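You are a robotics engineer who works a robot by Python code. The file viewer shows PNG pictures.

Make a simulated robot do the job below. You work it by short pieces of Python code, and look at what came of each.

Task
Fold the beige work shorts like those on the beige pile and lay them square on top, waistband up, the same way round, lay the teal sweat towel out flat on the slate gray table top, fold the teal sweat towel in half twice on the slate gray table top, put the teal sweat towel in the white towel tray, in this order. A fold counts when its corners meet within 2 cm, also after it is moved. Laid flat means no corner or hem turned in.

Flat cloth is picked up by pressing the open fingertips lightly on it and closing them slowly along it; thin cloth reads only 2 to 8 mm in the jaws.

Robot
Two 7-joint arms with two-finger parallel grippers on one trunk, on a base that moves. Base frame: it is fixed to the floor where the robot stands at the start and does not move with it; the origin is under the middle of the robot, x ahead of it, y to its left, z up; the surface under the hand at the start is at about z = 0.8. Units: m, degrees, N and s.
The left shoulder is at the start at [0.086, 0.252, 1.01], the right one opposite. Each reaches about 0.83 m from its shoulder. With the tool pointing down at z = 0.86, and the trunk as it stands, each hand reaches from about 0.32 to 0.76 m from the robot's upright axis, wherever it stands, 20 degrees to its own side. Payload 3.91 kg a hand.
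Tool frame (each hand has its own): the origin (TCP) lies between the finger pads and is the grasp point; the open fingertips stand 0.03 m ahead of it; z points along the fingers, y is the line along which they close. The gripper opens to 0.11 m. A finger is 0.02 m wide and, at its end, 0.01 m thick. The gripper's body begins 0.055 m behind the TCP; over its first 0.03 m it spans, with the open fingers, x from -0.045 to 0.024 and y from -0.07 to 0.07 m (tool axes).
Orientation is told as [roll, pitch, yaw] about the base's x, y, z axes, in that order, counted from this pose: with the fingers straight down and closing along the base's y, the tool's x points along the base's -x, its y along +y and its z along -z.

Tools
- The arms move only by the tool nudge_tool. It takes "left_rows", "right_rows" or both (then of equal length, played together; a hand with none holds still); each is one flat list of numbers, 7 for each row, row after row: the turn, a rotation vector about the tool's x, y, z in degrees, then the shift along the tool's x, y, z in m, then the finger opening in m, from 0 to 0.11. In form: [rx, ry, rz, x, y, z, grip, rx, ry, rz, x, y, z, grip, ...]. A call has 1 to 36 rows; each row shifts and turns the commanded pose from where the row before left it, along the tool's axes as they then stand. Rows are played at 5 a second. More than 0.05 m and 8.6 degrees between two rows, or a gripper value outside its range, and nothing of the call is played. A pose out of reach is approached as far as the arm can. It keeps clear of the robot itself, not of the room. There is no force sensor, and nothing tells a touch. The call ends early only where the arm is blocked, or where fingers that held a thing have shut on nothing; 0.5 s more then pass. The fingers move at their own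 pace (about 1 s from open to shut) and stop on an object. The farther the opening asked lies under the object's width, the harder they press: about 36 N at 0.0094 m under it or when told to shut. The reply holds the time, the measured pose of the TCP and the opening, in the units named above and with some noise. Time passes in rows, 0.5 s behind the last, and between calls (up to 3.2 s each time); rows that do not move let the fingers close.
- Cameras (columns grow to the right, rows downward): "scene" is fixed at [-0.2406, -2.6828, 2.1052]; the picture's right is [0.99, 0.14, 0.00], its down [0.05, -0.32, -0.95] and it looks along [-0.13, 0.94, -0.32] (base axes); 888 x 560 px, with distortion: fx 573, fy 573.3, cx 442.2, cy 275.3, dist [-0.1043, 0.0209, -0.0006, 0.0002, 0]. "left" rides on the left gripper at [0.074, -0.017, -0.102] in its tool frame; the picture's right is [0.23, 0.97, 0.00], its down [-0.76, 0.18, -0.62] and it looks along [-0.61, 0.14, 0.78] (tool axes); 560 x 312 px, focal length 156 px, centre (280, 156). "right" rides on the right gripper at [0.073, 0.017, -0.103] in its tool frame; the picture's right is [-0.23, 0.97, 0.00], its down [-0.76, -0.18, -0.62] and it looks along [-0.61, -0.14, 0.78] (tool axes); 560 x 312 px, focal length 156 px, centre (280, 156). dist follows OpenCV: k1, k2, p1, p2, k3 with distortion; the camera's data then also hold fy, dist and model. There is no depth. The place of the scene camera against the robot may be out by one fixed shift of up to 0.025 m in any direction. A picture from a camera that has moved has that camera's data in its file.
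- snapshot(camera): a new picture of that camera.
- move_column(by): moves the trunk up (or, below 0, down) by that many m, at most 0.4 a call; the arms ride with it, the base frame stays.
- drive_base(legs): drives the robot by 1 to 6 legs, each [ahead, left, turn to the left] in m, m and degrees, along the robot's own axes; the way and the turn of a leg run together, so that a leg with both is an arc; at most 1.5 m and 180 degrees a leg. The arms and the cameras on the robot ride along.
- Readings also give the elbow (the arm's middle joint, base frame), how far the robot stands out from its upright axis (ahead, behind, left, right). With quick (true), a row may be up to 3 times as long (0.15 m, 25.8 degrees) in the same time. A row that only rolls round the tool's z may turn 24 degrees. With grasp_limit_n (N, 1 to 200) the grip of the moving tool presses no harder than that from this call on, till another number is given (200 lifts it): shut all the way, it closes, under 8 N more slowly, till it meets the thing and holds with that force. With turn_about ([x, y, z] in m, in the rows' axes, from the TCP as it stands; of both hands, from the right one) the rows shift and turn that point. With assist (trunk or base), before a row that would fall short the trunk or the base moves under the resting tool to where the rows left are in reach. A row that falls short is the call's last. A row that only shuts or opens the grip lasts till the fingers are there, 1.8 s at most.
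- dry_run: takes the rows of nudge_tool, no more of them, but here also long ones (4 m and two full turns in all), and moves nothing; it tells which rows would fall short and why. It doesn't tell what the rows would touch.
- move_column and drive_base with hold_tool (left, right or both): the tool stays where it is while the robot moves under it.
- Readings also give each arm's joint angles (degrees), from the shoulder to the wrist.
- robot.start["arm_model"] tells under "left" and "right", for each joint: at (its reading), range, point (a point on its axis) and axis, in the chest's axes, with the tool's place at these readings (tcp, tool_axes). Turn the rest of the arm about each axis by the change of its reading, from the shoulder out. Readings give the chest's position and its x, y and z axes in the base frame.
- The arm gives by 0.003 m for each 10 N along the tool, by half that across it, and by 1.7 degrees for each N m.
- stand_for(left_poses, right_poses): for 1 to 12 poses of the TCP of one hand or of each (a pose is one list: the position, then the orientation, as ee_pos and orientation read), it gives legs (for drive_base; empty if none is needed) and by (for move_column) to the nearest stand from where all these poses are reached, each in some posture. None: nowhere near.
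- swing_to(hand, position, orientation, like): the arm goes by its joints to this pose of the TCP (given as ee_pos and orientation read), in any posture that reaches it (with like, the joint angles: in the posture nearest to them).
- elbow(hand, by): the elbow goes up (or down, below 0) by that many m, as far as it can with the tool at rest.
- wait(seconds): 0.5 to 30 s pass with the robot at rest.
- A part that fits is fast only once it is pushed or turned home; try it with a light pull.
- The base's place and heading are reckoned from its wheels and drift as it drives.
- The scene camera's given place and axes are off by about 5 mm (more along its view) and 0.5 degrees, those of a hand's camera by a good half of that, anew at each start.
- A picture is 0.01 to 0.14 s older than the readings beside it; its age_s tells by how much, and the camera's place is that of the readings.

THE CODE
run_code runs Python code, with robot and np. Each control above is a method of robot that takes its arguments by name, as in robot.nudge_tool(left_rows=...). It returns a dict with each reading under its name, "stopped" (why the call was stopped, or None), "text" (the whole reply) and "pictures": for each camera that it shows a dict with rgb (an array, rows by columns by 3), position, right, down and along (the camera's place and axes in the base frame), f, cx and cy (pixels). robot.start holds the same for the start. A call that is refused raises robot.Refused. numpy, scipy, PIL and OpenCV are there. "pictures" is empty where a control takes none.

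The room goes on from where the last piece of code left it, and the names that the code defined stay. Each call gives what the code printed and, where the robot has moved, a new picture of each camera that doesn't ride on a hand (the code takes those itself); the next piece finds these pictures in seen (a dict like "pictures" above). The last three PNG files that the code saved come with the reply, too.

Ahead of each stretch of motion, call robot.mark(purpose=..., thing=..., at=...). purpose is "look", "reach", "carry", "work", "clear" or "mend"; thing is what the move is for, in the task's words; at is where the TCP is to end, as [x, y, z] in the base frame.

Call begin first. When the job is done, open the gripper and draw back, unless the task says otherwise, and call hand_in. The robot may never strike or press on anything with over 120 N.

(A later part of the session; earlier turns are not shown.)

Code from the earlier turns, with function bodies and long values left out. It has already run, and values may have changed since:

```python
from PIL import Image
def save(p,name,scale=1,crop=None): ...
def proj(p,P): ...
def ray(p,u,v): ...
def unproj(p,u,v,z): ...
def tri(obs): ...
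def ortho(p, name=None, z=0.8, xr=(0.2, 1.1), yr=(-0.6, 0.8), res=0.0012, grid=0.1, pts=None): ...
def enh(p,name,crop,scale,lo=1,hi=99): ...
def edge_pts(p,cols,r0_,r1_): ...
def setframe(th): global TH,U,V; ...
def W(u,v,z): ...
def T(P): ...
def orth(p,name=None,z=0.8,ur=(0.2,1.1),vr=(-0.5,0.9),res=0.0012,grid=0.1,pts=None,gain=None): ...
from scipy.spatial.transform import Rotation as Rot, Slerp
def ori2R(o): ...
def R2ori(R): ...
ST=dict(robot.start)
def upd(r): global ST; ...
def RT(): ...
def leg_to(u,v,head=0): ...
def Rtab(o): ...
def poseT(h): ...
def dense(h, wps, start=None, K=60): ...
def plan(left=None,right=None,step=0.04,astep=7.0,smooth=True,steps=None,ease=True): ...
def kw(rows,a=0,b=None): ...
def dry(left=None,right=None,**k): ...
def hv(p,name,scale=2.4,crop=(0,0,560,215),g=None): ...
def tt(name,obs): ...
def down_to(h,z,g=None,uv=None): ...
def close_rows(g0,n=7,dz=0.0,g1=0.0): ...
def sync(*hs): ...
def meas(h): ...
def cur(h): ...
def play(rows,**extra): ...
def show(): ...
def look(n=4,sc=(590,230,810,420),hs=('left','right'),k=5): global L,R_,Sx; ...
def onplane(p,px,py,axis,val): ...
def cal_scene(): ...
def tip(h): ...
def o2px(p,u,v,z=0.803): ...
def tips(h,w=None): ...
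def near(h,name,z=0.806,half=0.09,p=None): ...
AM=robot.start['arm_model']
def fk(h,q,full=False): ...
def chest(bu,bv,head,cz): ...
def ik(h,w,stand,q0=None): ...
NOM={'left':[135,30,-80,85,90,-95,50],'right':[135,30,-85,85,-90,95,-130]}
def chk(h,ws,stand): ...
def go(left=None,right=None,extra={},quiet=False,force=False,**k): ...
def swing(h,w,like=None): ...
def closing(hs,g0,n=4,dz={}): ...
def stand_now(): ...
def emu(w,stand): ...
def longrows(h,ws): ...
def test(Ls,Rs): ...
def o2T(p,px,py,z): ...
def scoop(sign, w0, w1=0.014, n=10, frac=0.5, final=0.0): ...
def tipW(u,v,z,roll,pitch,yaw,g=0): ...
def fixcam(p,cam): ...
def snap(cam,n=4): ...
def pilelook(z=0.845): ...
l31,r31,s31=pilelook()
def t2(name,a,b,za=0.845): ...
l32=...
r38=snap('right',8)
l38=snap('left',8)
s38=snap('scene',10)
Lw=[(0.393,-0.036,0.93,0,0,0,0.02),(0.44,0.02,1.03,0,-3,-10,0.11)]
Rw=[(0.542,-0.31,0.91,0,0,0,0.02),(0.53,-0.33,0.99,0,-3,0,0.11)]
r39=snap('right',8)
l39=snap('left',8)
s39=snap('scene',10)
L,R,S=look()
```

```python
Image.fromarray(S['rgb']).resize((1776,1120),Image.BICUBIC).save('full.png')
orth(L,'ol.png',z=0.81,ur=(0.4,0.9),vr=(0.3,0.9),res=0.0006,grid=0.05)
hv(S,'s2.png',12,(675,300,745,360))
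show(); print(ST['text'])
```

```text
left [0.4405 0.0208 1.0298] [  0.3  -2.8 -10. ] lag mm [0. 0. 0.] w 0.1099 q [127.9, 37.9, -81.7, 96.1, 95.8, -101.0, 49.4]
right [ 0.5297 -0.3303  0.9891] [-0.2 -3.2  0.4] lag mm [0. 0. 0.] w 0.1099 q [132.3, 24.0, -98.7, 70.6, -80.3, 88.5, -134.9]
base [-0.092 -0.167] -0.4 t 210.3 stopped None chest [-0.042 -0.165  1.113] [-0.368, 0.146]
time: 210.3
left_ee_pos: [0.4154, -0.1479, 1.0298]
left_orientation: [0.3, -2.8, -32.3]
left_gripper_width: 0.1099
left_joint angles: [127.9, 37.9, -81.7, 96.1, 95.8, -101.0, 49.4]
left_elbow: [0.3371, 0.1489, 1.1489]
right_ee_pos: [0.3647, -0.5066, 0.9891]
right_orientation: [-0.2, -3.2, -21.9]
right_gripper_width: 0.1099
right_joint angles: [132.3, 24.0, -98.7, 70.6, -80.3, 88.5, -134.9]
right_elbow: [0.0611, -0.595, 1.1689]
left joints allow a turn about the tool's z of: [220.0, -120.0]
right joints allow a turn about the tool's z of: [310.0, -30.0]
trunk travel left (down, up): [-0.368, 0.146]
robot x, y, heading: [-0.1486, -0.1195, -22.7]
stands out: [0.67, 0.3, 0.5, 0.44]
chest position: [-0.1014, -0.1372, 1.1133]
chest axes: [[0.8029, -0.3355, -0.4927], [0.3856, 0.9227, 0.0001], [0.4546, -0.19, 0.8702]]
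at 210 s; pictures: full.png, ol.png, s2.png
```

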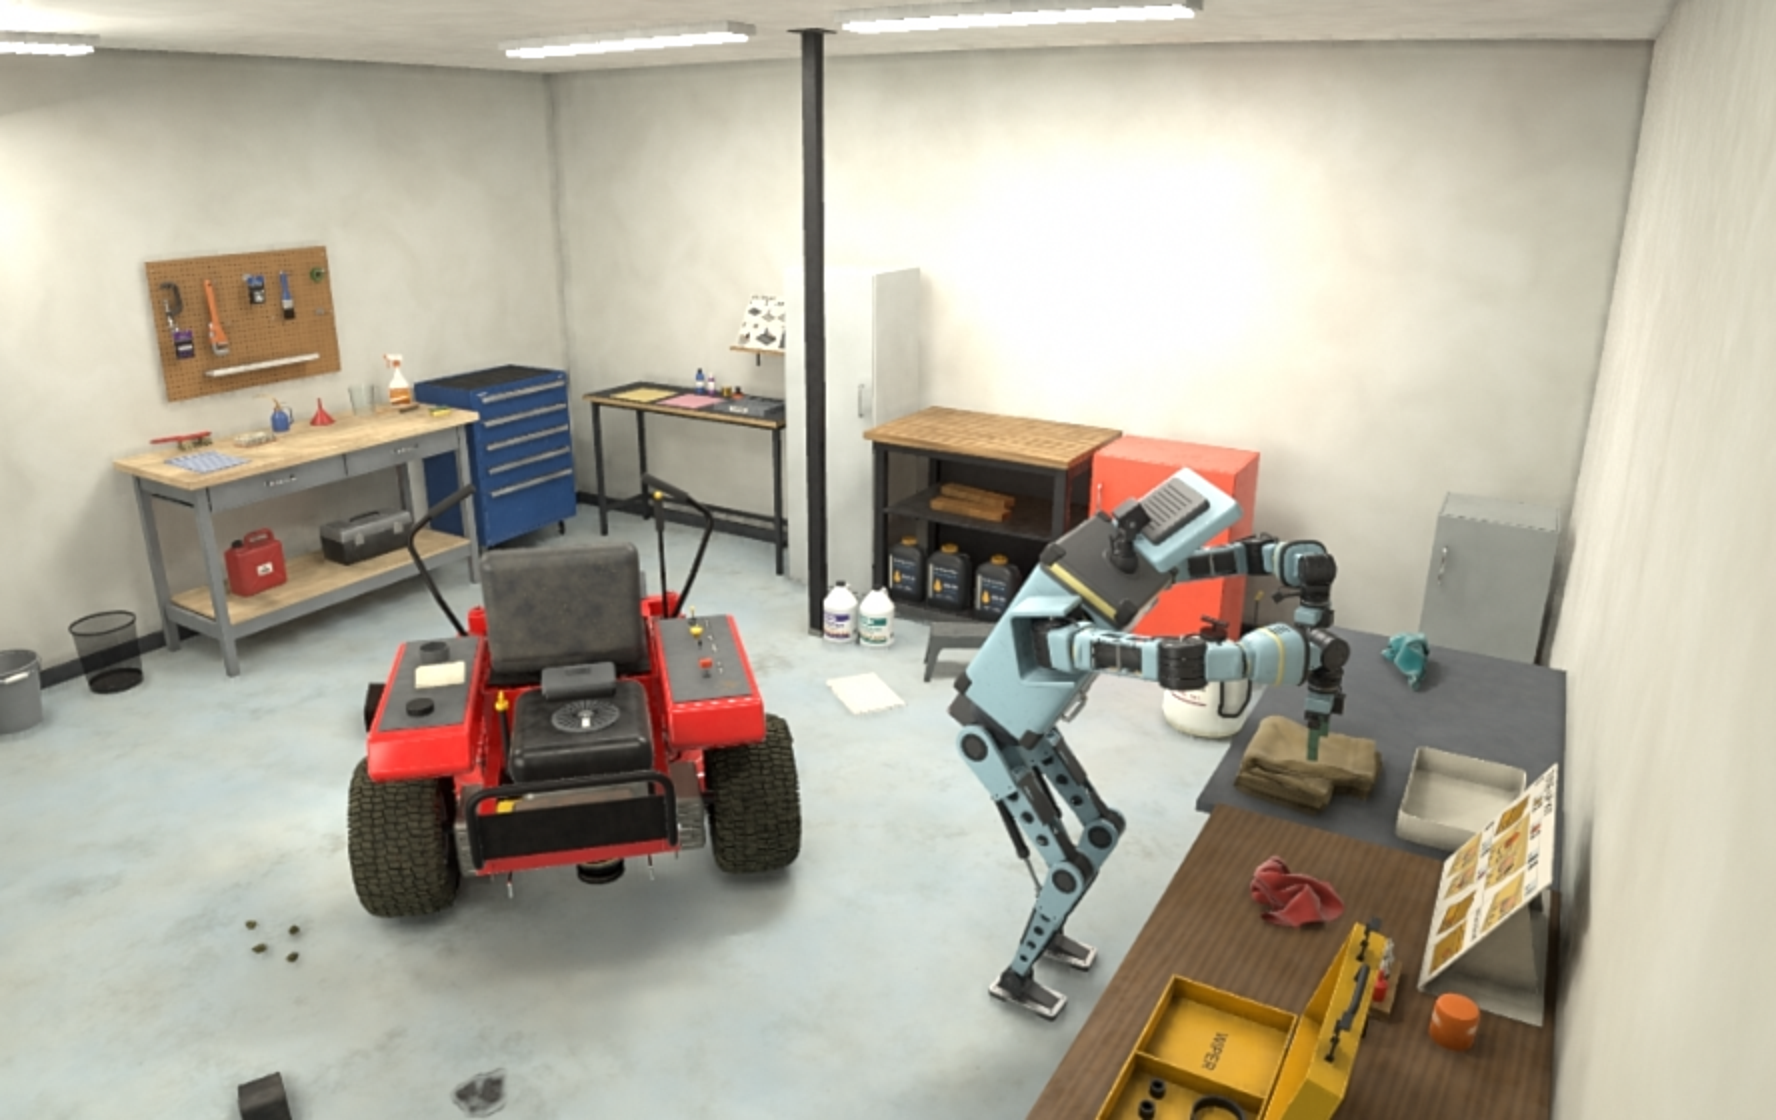

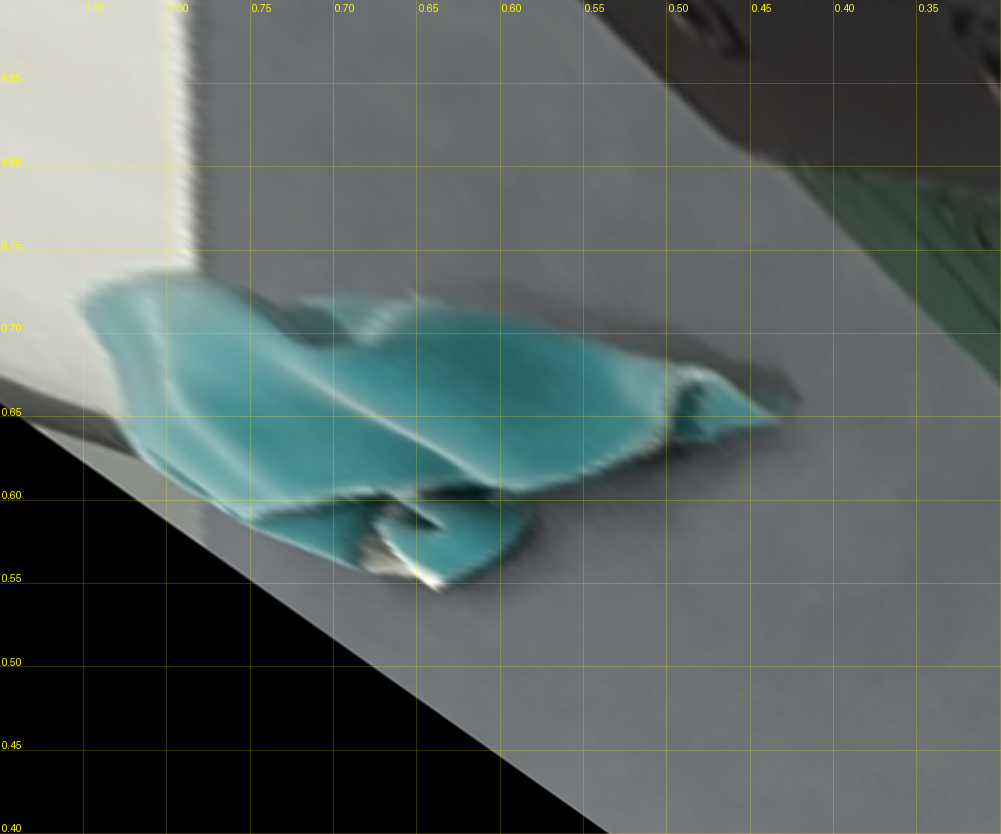

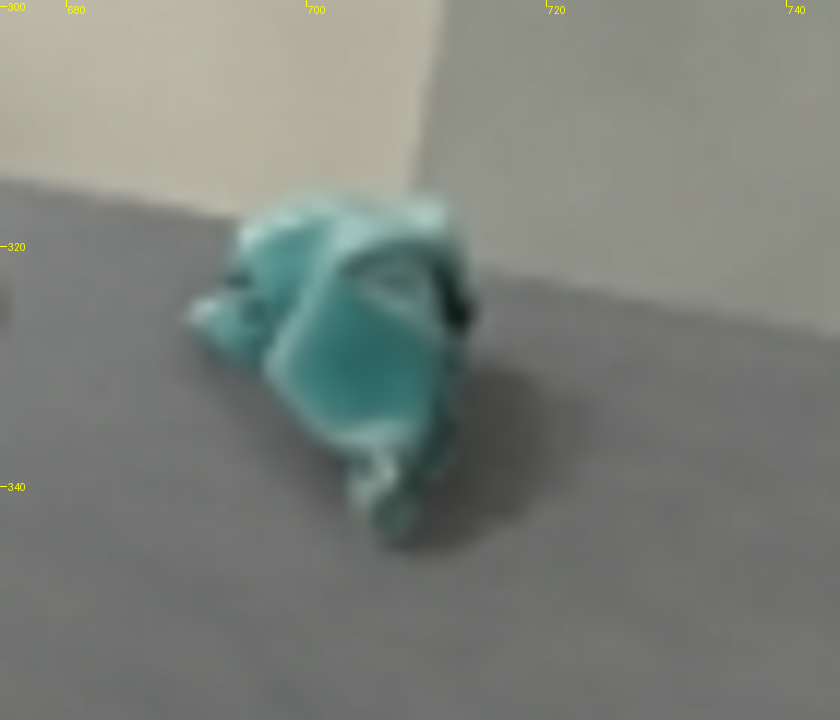

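```python
for px in [(602,368),(582,358),(622,360),(432,347),(465,341)]:
    print(px,o2T(S,*px,0.0))
print(leg_to(0.03,0.45,0))
```

```text
(602, 368) [-0.1096  1.4246  0.    ]
(582, 358) [-0.2976  1.5114  0.    ]
(622, 360) [-0.0071  1.6361  0.    ]
(432, 347) [-1.4374  1.0777  0.    ]
(465, 341) [-1.2569  1.3177  0.    ]
[0.11998709612401848, 0.6173735939239237, 0.4000000000000006]
at 210 s; pictures: none, as the robot has not moved
```

```python
robot.mark(purpose="reach",thing="teal sweat towel",at=W(0.56,0.64,1.03).tolist())
r=upd(robot.drive_base(legs=[leg_to(0.03,0.45,0)])); sync(); show()
L,R,S=look(sc=(620,250,790,400),k=6)
```

```text
left [0.5559 0.6606 1.0294] [ 0.3 -2.9 -9. ] lag mm [0. 0. 0.] w 0.1099 q [127.8, 37.9, -81.7, 96.3, 95.7, -100.9, 49.6]
right [0.6522 0.3114 0.9893] [-0.2 -3.2  1.4] lag mm [0. 0. 0.] w 0.1099 q [132.2, 23.9, -98.7, 70.5, -80.3, 88.5, -135.0]
base [0.023 0.463] 0.4 t 216.5 stopped None chest [0.078 0.466 1.114] [-0.368, 0.146]
at 216 s; pictures: scene, l.png, r.png, s.png
```

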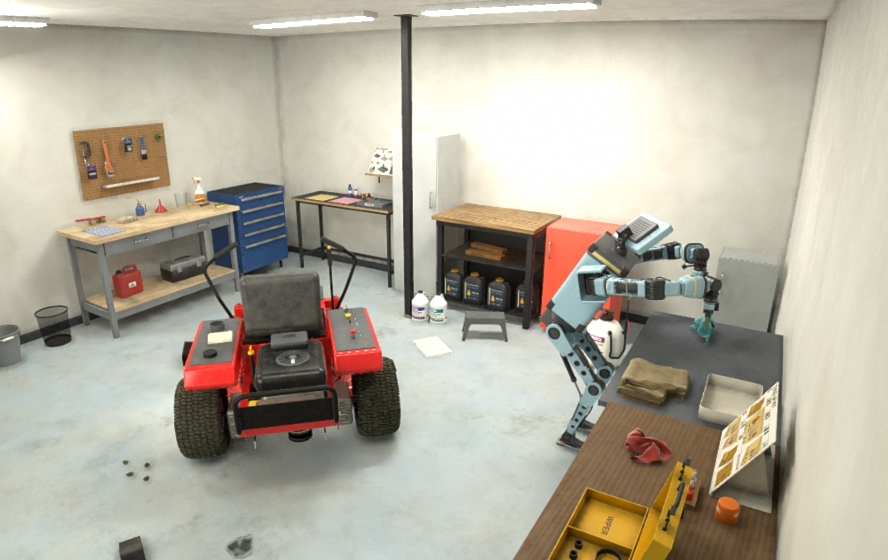

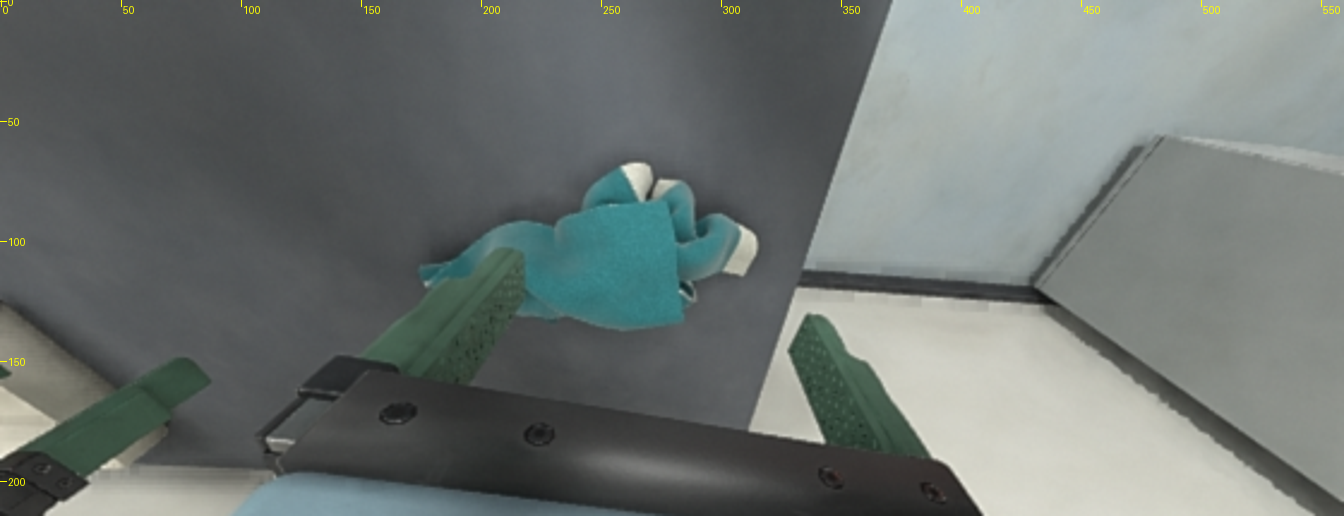

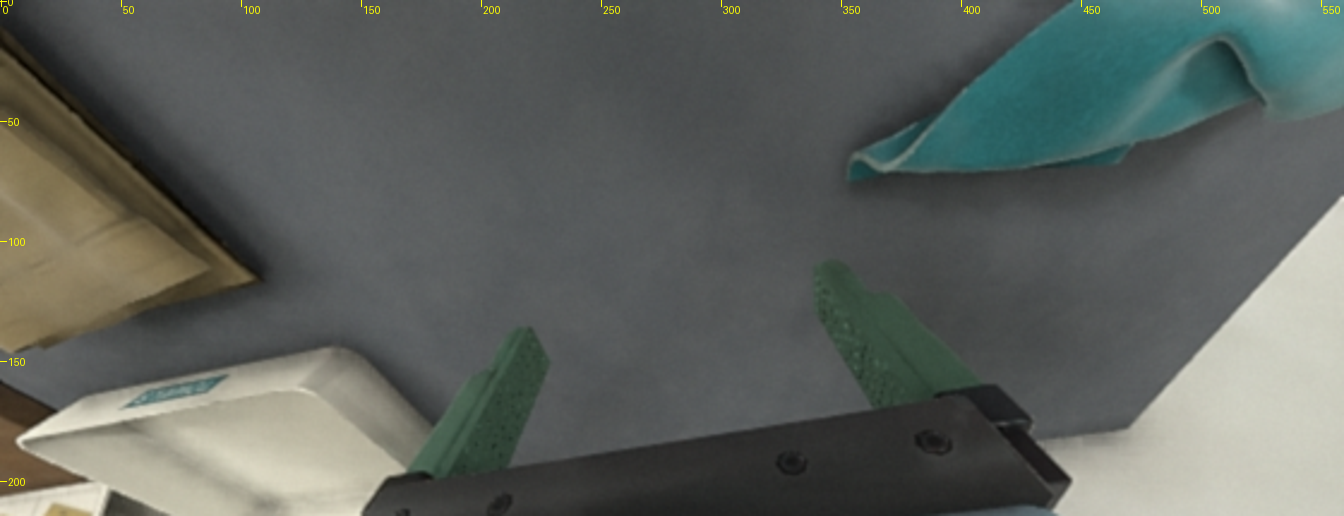

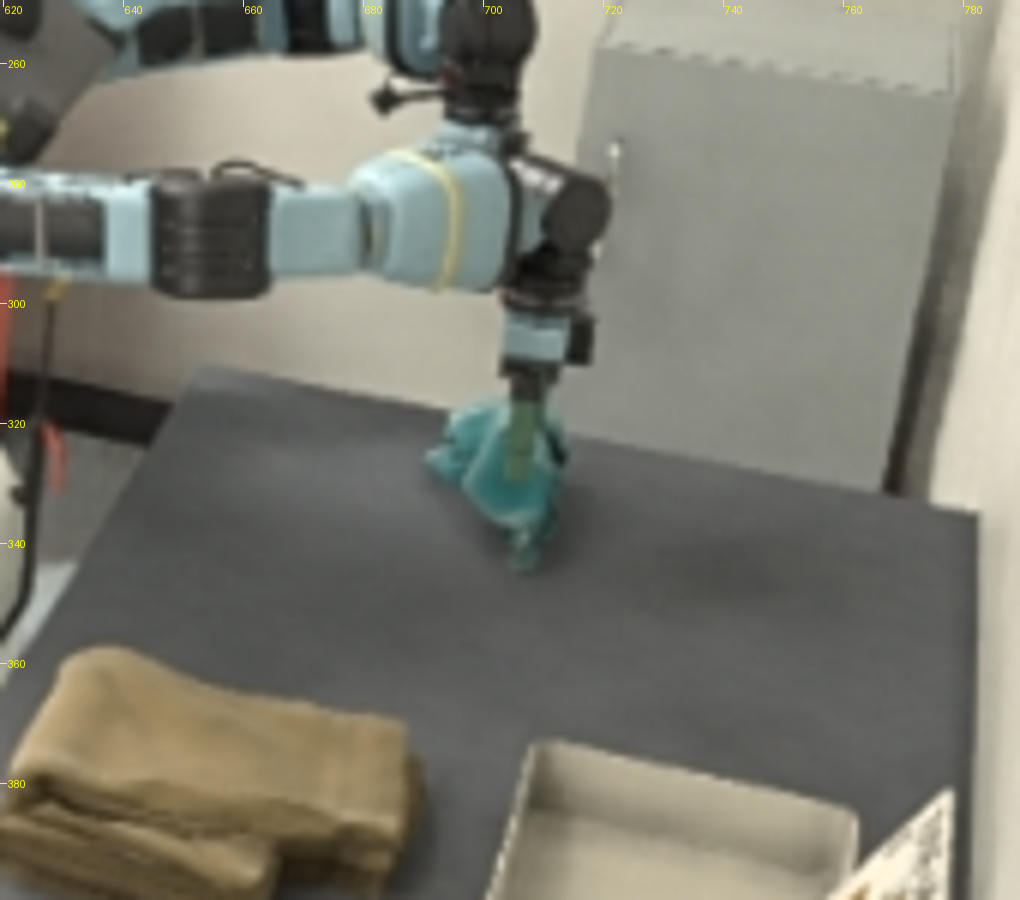

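```python
L=snap('left',10);R=snap('right',10)
hv(L,'l.png',8,(165,50,330,150),g=(20,220))
hv(R,'r.png',6,(335,0,560,100),g=(20,200))
orth(L,'ol.png',z=0.82,ur=(0.48,0.82),vr=(0.36,0.82),res=0.0004,grid=0.05)
L0,R0,S0=L,R,S
```

```text
at 216 s; pictures: l.png, r.png, ol.png
```

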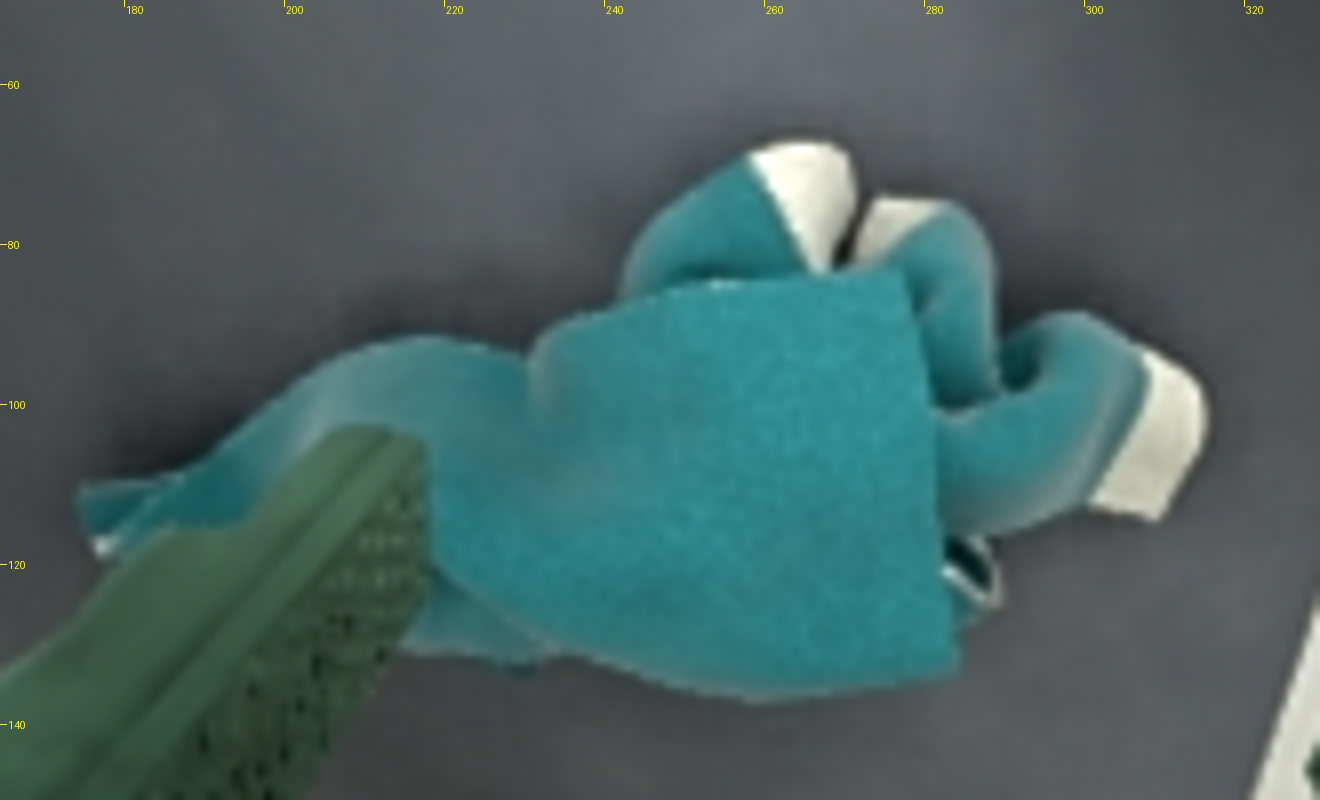

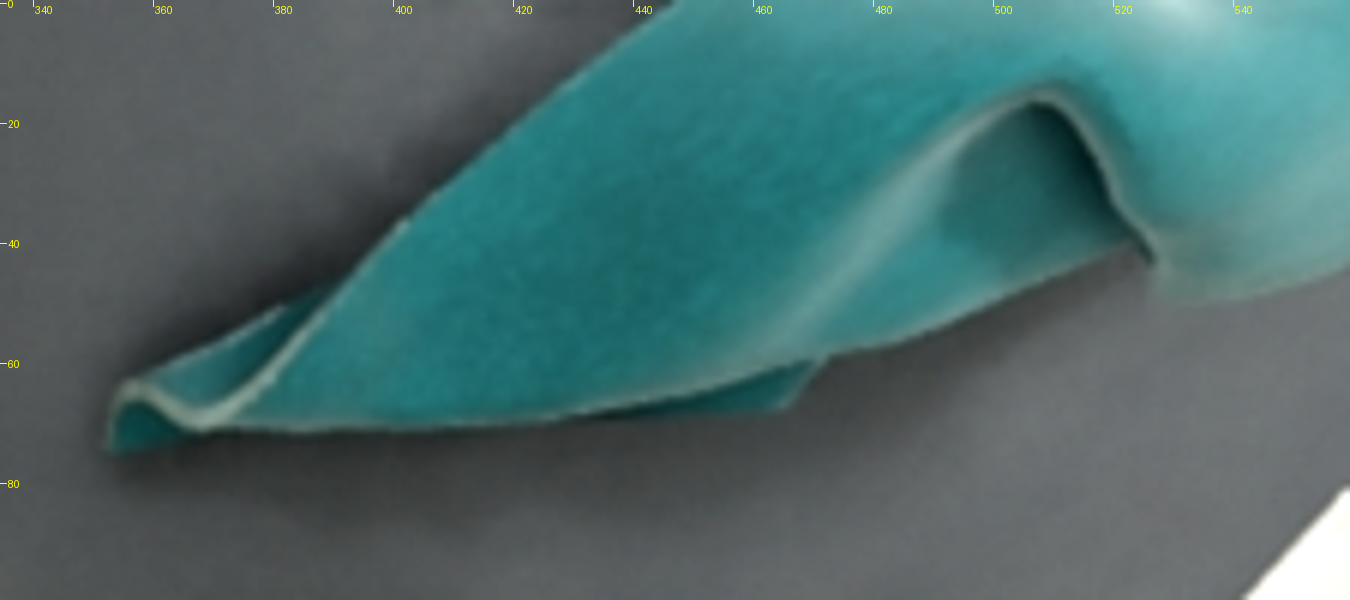

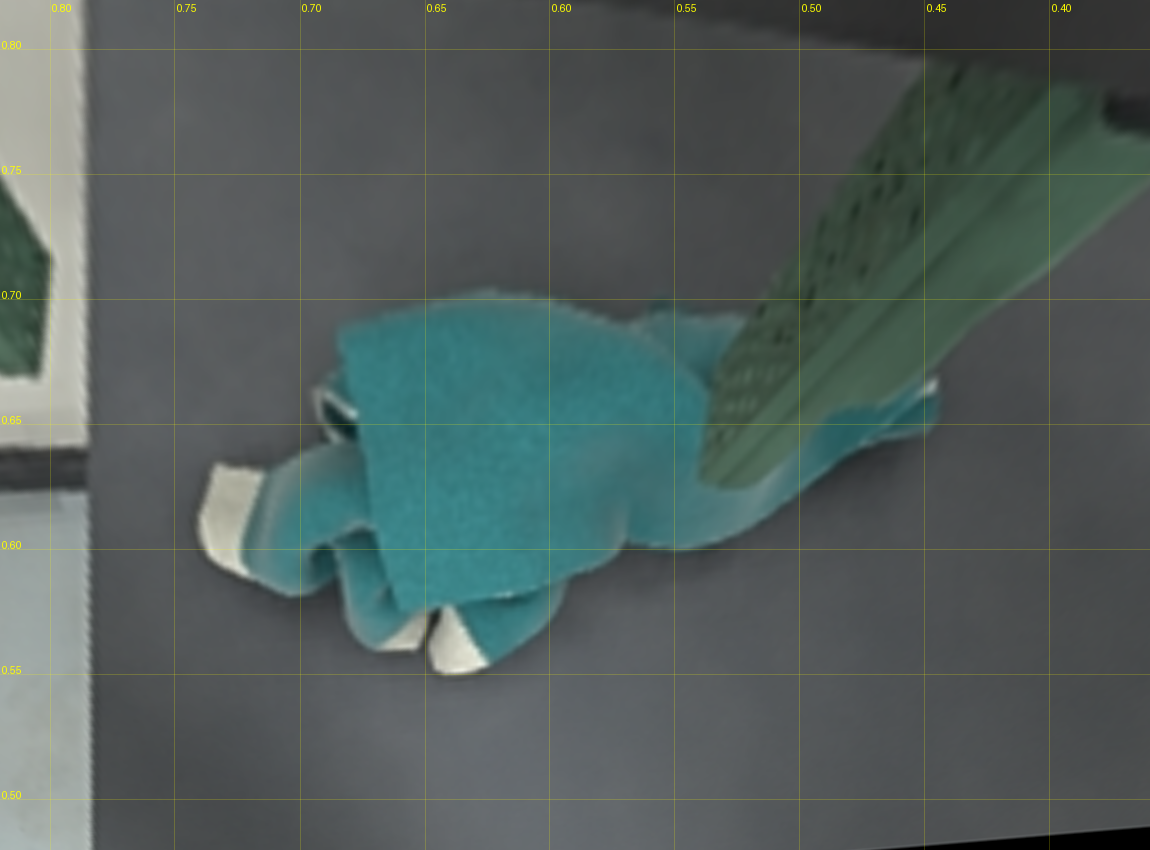

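```python
S=snap('scene',12)
hv(S,'s2.png',16,(680,308,725,350),g=(40,220))
tt('C1',[(L0,277,83),(S,694.5,319.5)])
tt('whiteA',[(L0,265,68),(S,690.5,325.5)])
tt('tail tip',[(L0,174.5,111),(R0,356,63)])
tt('tail tip2',[(L0,177,118),(R0,367,70)])
tt('tail tip3',[(L0,174.5,111),(R0,352,75)])
tt('far corner',[(L0,230,133),(R0,465,67)])
print(o2T(R0,352,75,0.802),o2T(R0,465,67,0.802),o2T(L0,174.5,111,0.802),o2T(L0,309,114,0.802))
print(T(L0['position']),T(R0['position']))
orth(R0,'or.png',z=0.805,ur=(0.55,0.80),vr=(0.38,0.75),res=0.0004,grid=0.05)
```

```text
C1 [0.5642 0.6585 0.8399] [0.0043, 0.0043]
whiteA [0.5502 0.6354 0.8085] [0.0043, 0.0043]
tail tip [0.6541 0.438  0.8057] [0.0029, 0.0029]
tail tip2 [0.6619 0.4488 0.8226] [0.0021, 0.0021]
tail tip3 [0.6659 0.4335 0.7992] [0.0043, 0.0043]
far corner [0.6744 0.5666 0.8505] [0.0003, 0.0003]
[0.6693 0.4338 0.802 ] [0.6948 0.6156 0.802 ] [0.6595 0.4356 0.802 ] [0.6424 0.7377 0.802 ]
[0.47436215 0.654662   1.1275    ] [0.57304443 0.32602904 1.087     ]
at 216 s; pictures: s2.png, or.png
```

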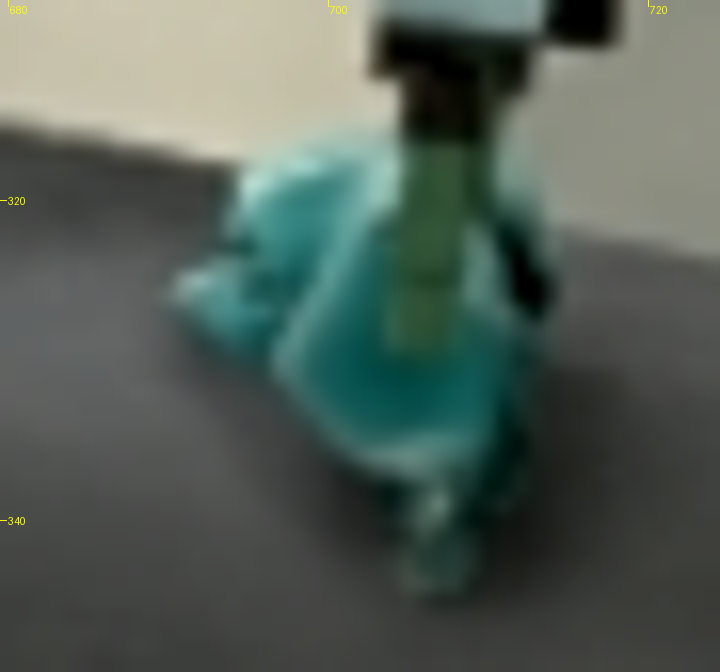

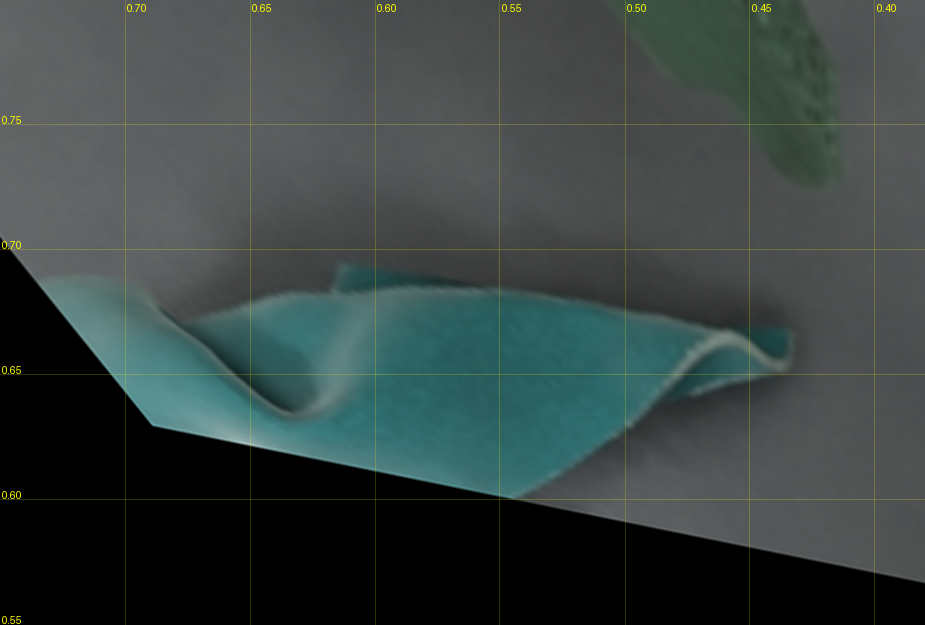

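```python
def RR(yaw,fwd=0,side=0):
    # table-frame tool rotation: yaw about vertical, then fingers tilted forward (+u) by fwd and to the left (+v) by side
    return Rot.from_euler('y',-fwd,degrees=True).as_matrix()@Rot.from_euler('x',side,degrees=True).as_matrix()@ori2R([0,0,yaw])
def wp(u,v,z,yaw,fwd=0,side=0,g=0): return (np.array([u,v,z]),RR(yaw,fwd,side),g)
def tp(u,v,z,yaw,fwd=0,side=0,g=0):
    R=RR(yaw,fwd,side); return (np.array([u,v,z])-0.03*R[:,2],R,g)
print(RR(-90,20,10).round(2))
def ikw(h,ws,stand=None):
    s=stand or (*stand_now(),ST['chest position'][2])
    chk(h,[(*w[0],*R2ori(w[1])) for w in ws],s)
print(NOM, AM['left']['range'],AM['right']['range'])
Lw=[tp(0.555,0.655,0.915,-75,10,0,0.06)]; Rw=[tp(0.655,0.445,0.87,-80,10,0,0.06)]
ikw('left',Lw+[tp(0.57,0.645,0.84,-80,30),tp(0.3,0.6,1.0,-90,0),tp(0.75,0.6,0.81,-90,10)])
ikw('right',Rw+[tp(0.66,0.445,0.80,-90,0),tp(0.3,0.3,1.0,-90,0),tp(0.75,0.3,0.81,-90,10)])
print(test(Lw,Rw))
```

```text
Traceback (most recent call last):
  File "code85", line 8, in <module>
    print(RR(-90,20,10).round(2))
          ~~^^^^^^^^^^^
  File "code85", line 4, in RR
    return Rot.from_euler('y',-fwd,degrees=True).as_matrix()@Rot.from_euler('x',side,degrees=True).as_matrix()@ori2R([0,0,yaw])
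                                                                                                               ~~~~~^^^^^^^^^^^
  File "code5", line 5, in ori2R
    def ori2R(o): return Rot.from_euler('xyz',o,degrees=True).as_matrix()@R0
                         ~~~~~~~~~~~~~~~~~~~~~~~~~~~~~~~~~~~~~~~~~~~~~~~~^~~
ValueError: matmul: Input operand 1 does not have enough dimensions (has 0, gufunc core with signature (n?,k),(k,m?)->(n?,m?) requires 1)
at 216 s; pictures: none, as the robot has not moved
```

```python
Rp0=R0; Lp0=L0; R0=np.diag([-1.,1.,-1.])
show()
print(RR(-90,20,10).round(2))
def ikw(h,ws,stand=None):
    s=stand or (*stand_now(),ST['chest position'][2])
    chk(h,[(*w[0],*R2ori(w[1])) for w in ws],s)
print(NOM, AM['left']['range'],AM['right']['range'])
Lw=[tp(0.555,0.655,0.915,-75,10,0,0.06)]; Rw=[tp(0.655,0.445,0.87,-80,10,0,0.06)]
ikw('left',Lw+[tp(0.57,0.645,0.84,-80,30),tp(0.4,0.6,1.0,-90,0),tp(0.70,0.6,0.81,-90,10)])
ikw('right',Rw+[tp(0.66,0.445,0.80,-90,0),tp(0.4,0.3,1.0,-90,0),tp(0.70,0.3,0.81,-90,10)])
print(test(Lw,Rw))
```

```text
left [0.5559 0.6606 1.0294] [ 0.3 -2.9 -9. ] lag mm [0. 0. 0.] w 0.1099 q [127.8, 37.9, -81.7, 96.3, 95.7, -100.9, 49.6]
right [0.6522 0.3114 0.9893] [-0.2 -3.2  1.4] lag mm [0. 0. 0.] w 0.1099 q [132.2, 23.9, -98.7, 70.5, -80.3, 88.5, -135.0]
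base [0.023 0.463] 0.4 t 216.5 stopped None chest [0.078 0.466 1.114] [-0.368, 0.146]
[[-0.06  0.94  0.34]
 [ 0.98  0.    0.17]
 [ 0.16  0.34 -0.93]]
{'left': [135, 30, -80, 85, 90, -95, 50], 'right': [135, 30, -85, 85, -90, 95, -130]} [[-66.0, 170.0], [-23.0, 147.0], [-147.0, 147.0], [2.0, 144.0], [-164.0, 164.0], [-115.0, 115.0], [-172.0, 172.0]] [[-66.0, 170.0], [-23.0, 147.0], [-147.0, 147.0], [2.0, 144.0], [-164.0, 164.0], [-115.0, 115.0], [-172.0, 172.0]]
   left [0.55, 0.655, 0.945, 9.666, -2.576, -75.218] OK  [121, 42, -91, 105, 85, -86, -12] elb [0.35 0.92 1.12] wr [0.52 0.66 1.13]
   left [0.555, 0.645, 0.866, 29.622, -4.981, -81.318] OK  [112, 44, -97, 116, 52, -75, -1] elb [0.34 0.93 1.08] wr [0.46 0.65 1.03]
   left [0.4, 0.6, 1.03, 0.0, 0.0, -90.0] OK  [129, 38, -81, 124, 107, -98, -3] elb [0.36 0.9  1.17] wr [0.4  0.6  1.22]
   left [0.695, 0.6, 0.84, 10.0, 0.0, -90.0] OK  [113, 15, -97, 56, 84, -73, -48] elb [0.41 0.78 1.08] wr [0.66 0.6  1.03]
   right [0.65, 0.445, 0.9, 9.851, -1.728, -80.149] OK  [115, 7, -90, 63, -100, 84, -43] elb [0.42 0.21 1.09] wr [0.62 0.45 1.09]
   right [0.66, 0.445, 0.83, 0.0, 0.0, -90.0] OK  [108, -3, -89, 39, -97, 84, -47] elb [0.42 0.26 1.05] wr [0.66 0.44 1.02]
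   right [0.4, 0.3, 1.03, 0.0, 0.0, -90.0] OK  [128, 44, -79, 126, -73, 100, -5] elb [0.34 0.   1.16] wr [0.4  0.3  1.22]
   right [0.695, 0.3, 0.84, 10.0, 0.0, -90.0] OK  [112, 20, -95, 60, -97, 74, -48] elb [0.41 0.13 1.07] wr [0.66 0.3  1.03]
every row is in reach
at 216 s; pictures: scene
```

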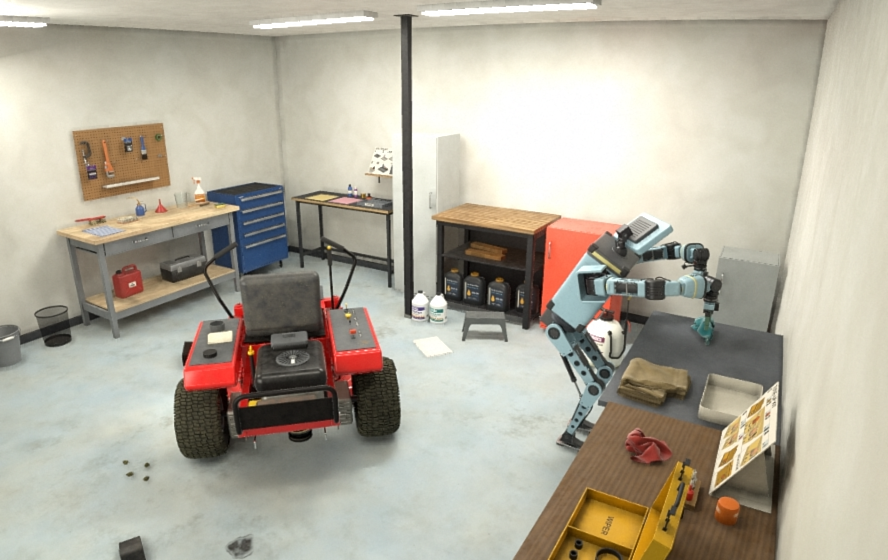

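```python
Lw=[tp(0.545,0.655,0.905,-75,15,0,0.06)]; Rw=[tp(0.650,0.440,0.865,-80,10,3,0.06)]
robot.mark(purpose="reach",thing="teal sweat towel",at=W(*Lw[-1][0]).tolist())
go(Lw,Rw)
L,R,S=look(n=8,sc=(660,270,760,370),k=9)
hv(L,'l.png',4,(120,0,440,200),g=(20,220));hv(R,'r.png',4,(120,0,440,200),g=(20,200))
Lp1,Rp1=L,R
```

```text
left [0.5373 0.6553 0.9336] [ 14.3  -3.8 -75.7] lag mm [ 0.1  0.3 -0.4] w 0.0592 q [119.5, 44.1, -87.7, 113.5, 77.3, -86.7, -6.3]
right [0.645  0.4384 0.8942] [ 10.2   1.1 -79.6] lag mm [ 0.2 -0.  -0.3] w 0.0588 q [125.1, 10.6, -103.8, 70.2, -87.5, 72.5, -39.9]
base [0.023 0.463] 0.4 t 219.5 stopped None chest [0.078 0.466 1.114] [-0.368, 0.146]
at 220 s; pictures: scene, s.png, l.png, r.png
```

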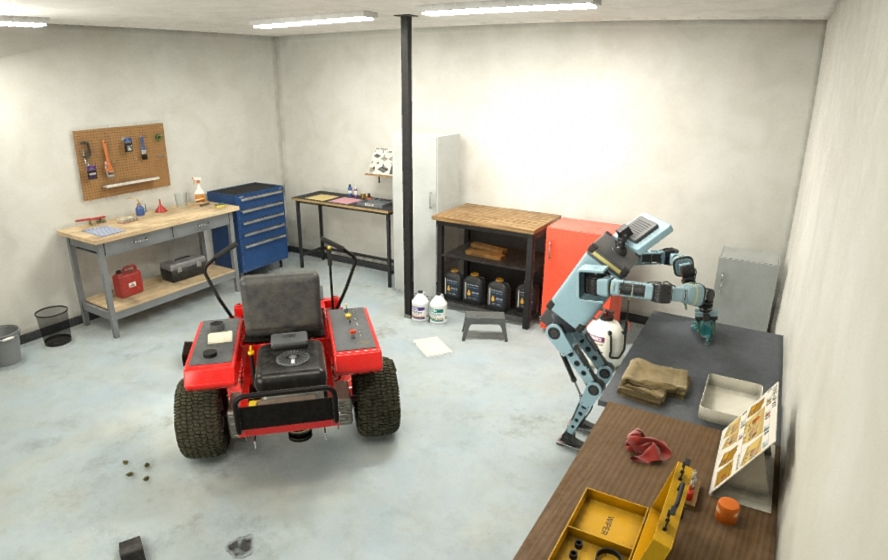

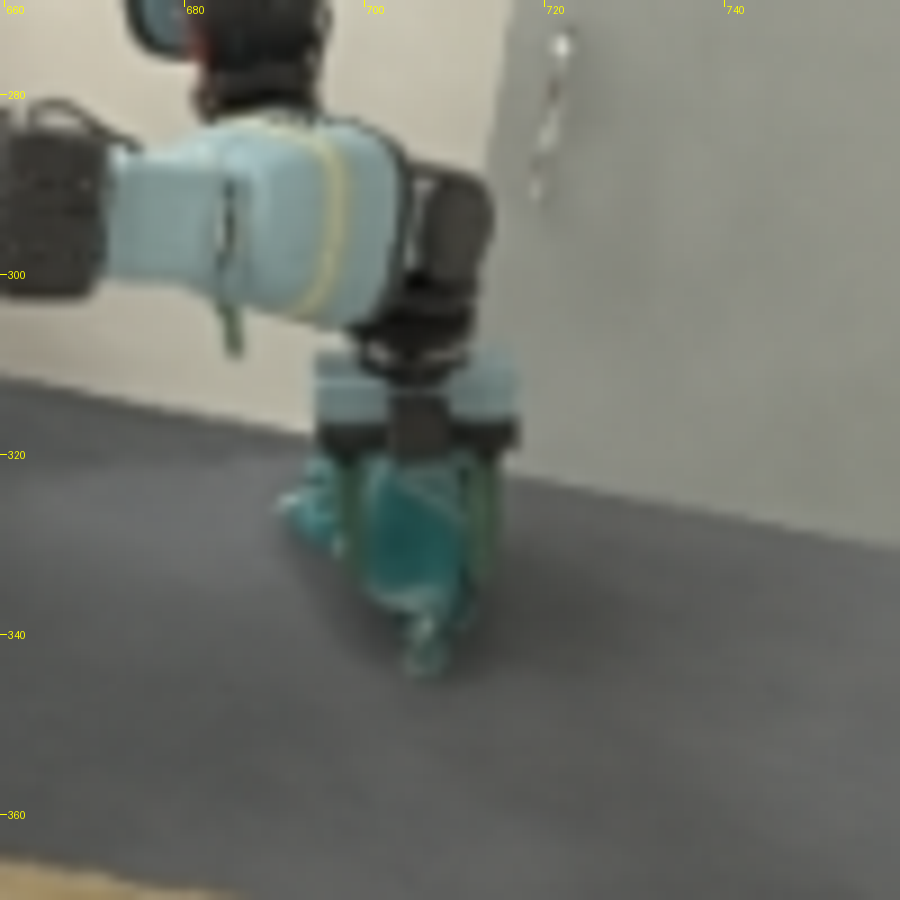

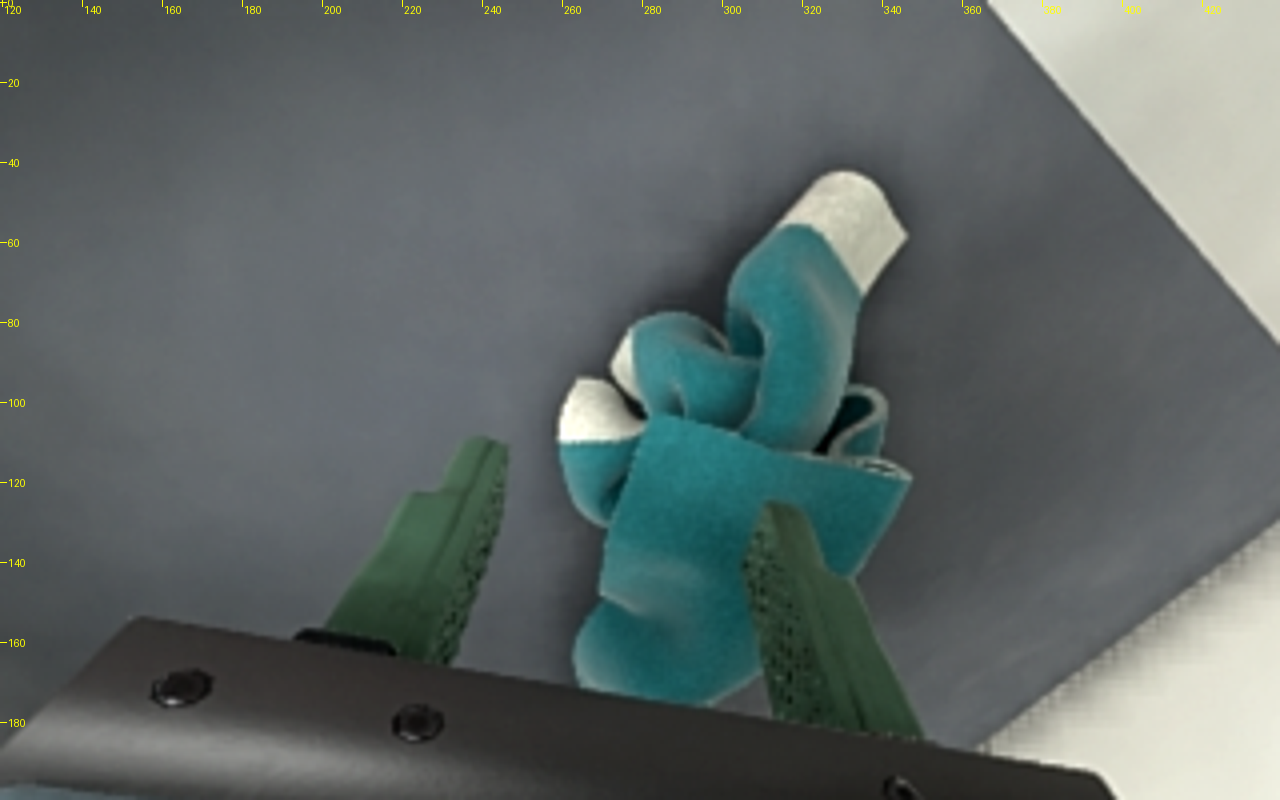

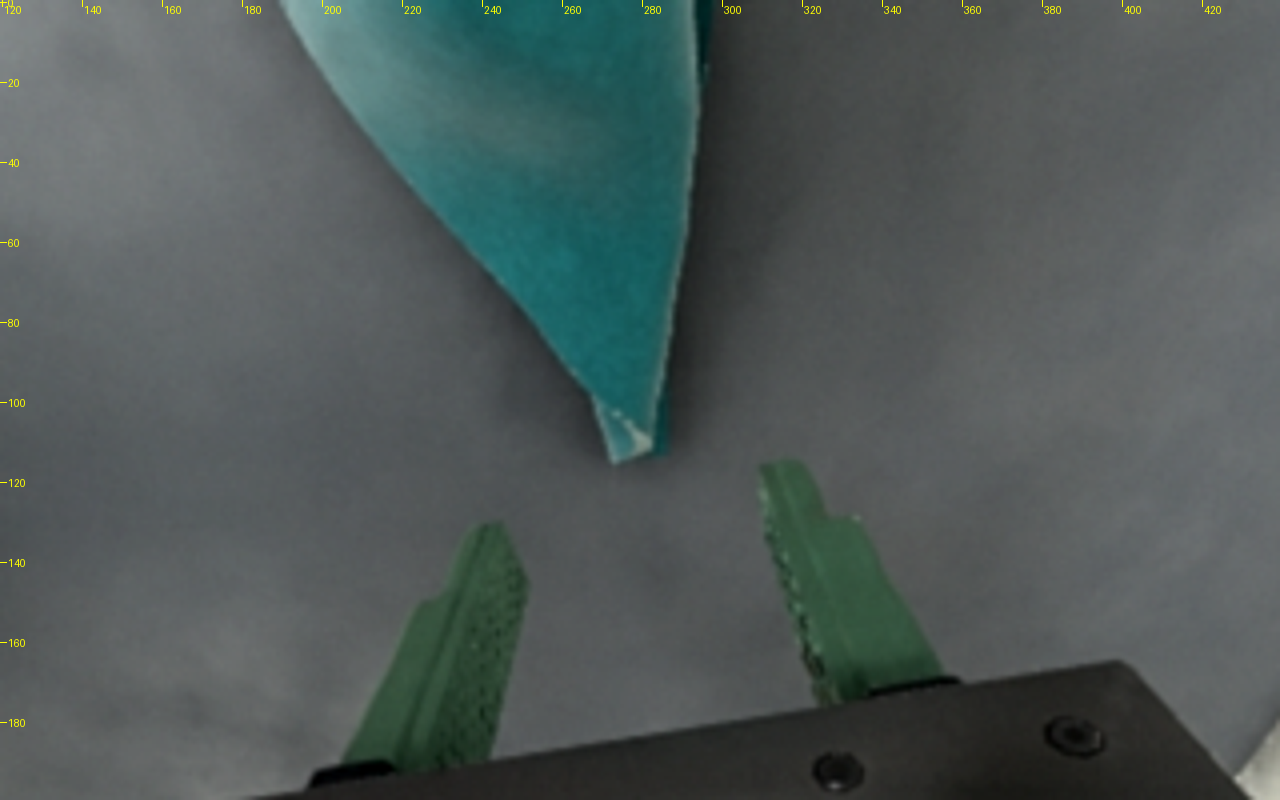

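```python
Lp1=snap('left',12)
hv(Lp1,'l.png',9,(245,35,365,185),g=(10,200))
hv(Rp1,'r.png',14,(245,70,320,130),g=(20,170))
tt('C1',[(Lp0,277,83),(Lp1,281.5,103)])
tt('far hem',[(Lp0,284,133),(Lp1,347,118.5)])
tt('white tip',[(Lp0,309,114),(Lp1,346,58)])
tt('whiteA/teal',[(Lp0,258,68.5),(Lp1,259,109.5)])
tt('near hem bend',[(Lp0,230.5,95),(Lp1,269.5,148)])
tt('tail a',[(Rp0,356,63),(Rp1,272.5,114.5)])
tt('tail b',[(Rp0,367,70),(Rp1,281.5,110)])
tt('tail c',[(Rp0,352,75),(Rp1,286,112.5)])
```

```text
C1 [0.5634 0.6587 0.8519] [0.0013, 0.0013]
far hem [0.6538 0.6794 0.8669] [0.0005, 0.0005]
white tip [0.6395 0.7357 0.8053] [0.0016, 0.0016]
whiteA/teal [0.5532 0.6241 0.8182] [0.0008, 0.0008]
near hem bend [0.5946 0.5739 0.8371] [0.0033, 0.0033]
tail a [0.6509 0.4357 0.8085] [0.0005, 0.0005]
tail b [0.6595 0.4464 0.8257] [0.0008, 0.0008]
tail c [0.6697 0.4339 0.8019] [0.0004, 0.0004]
at 220 s; pictures: l.png, r.png
```

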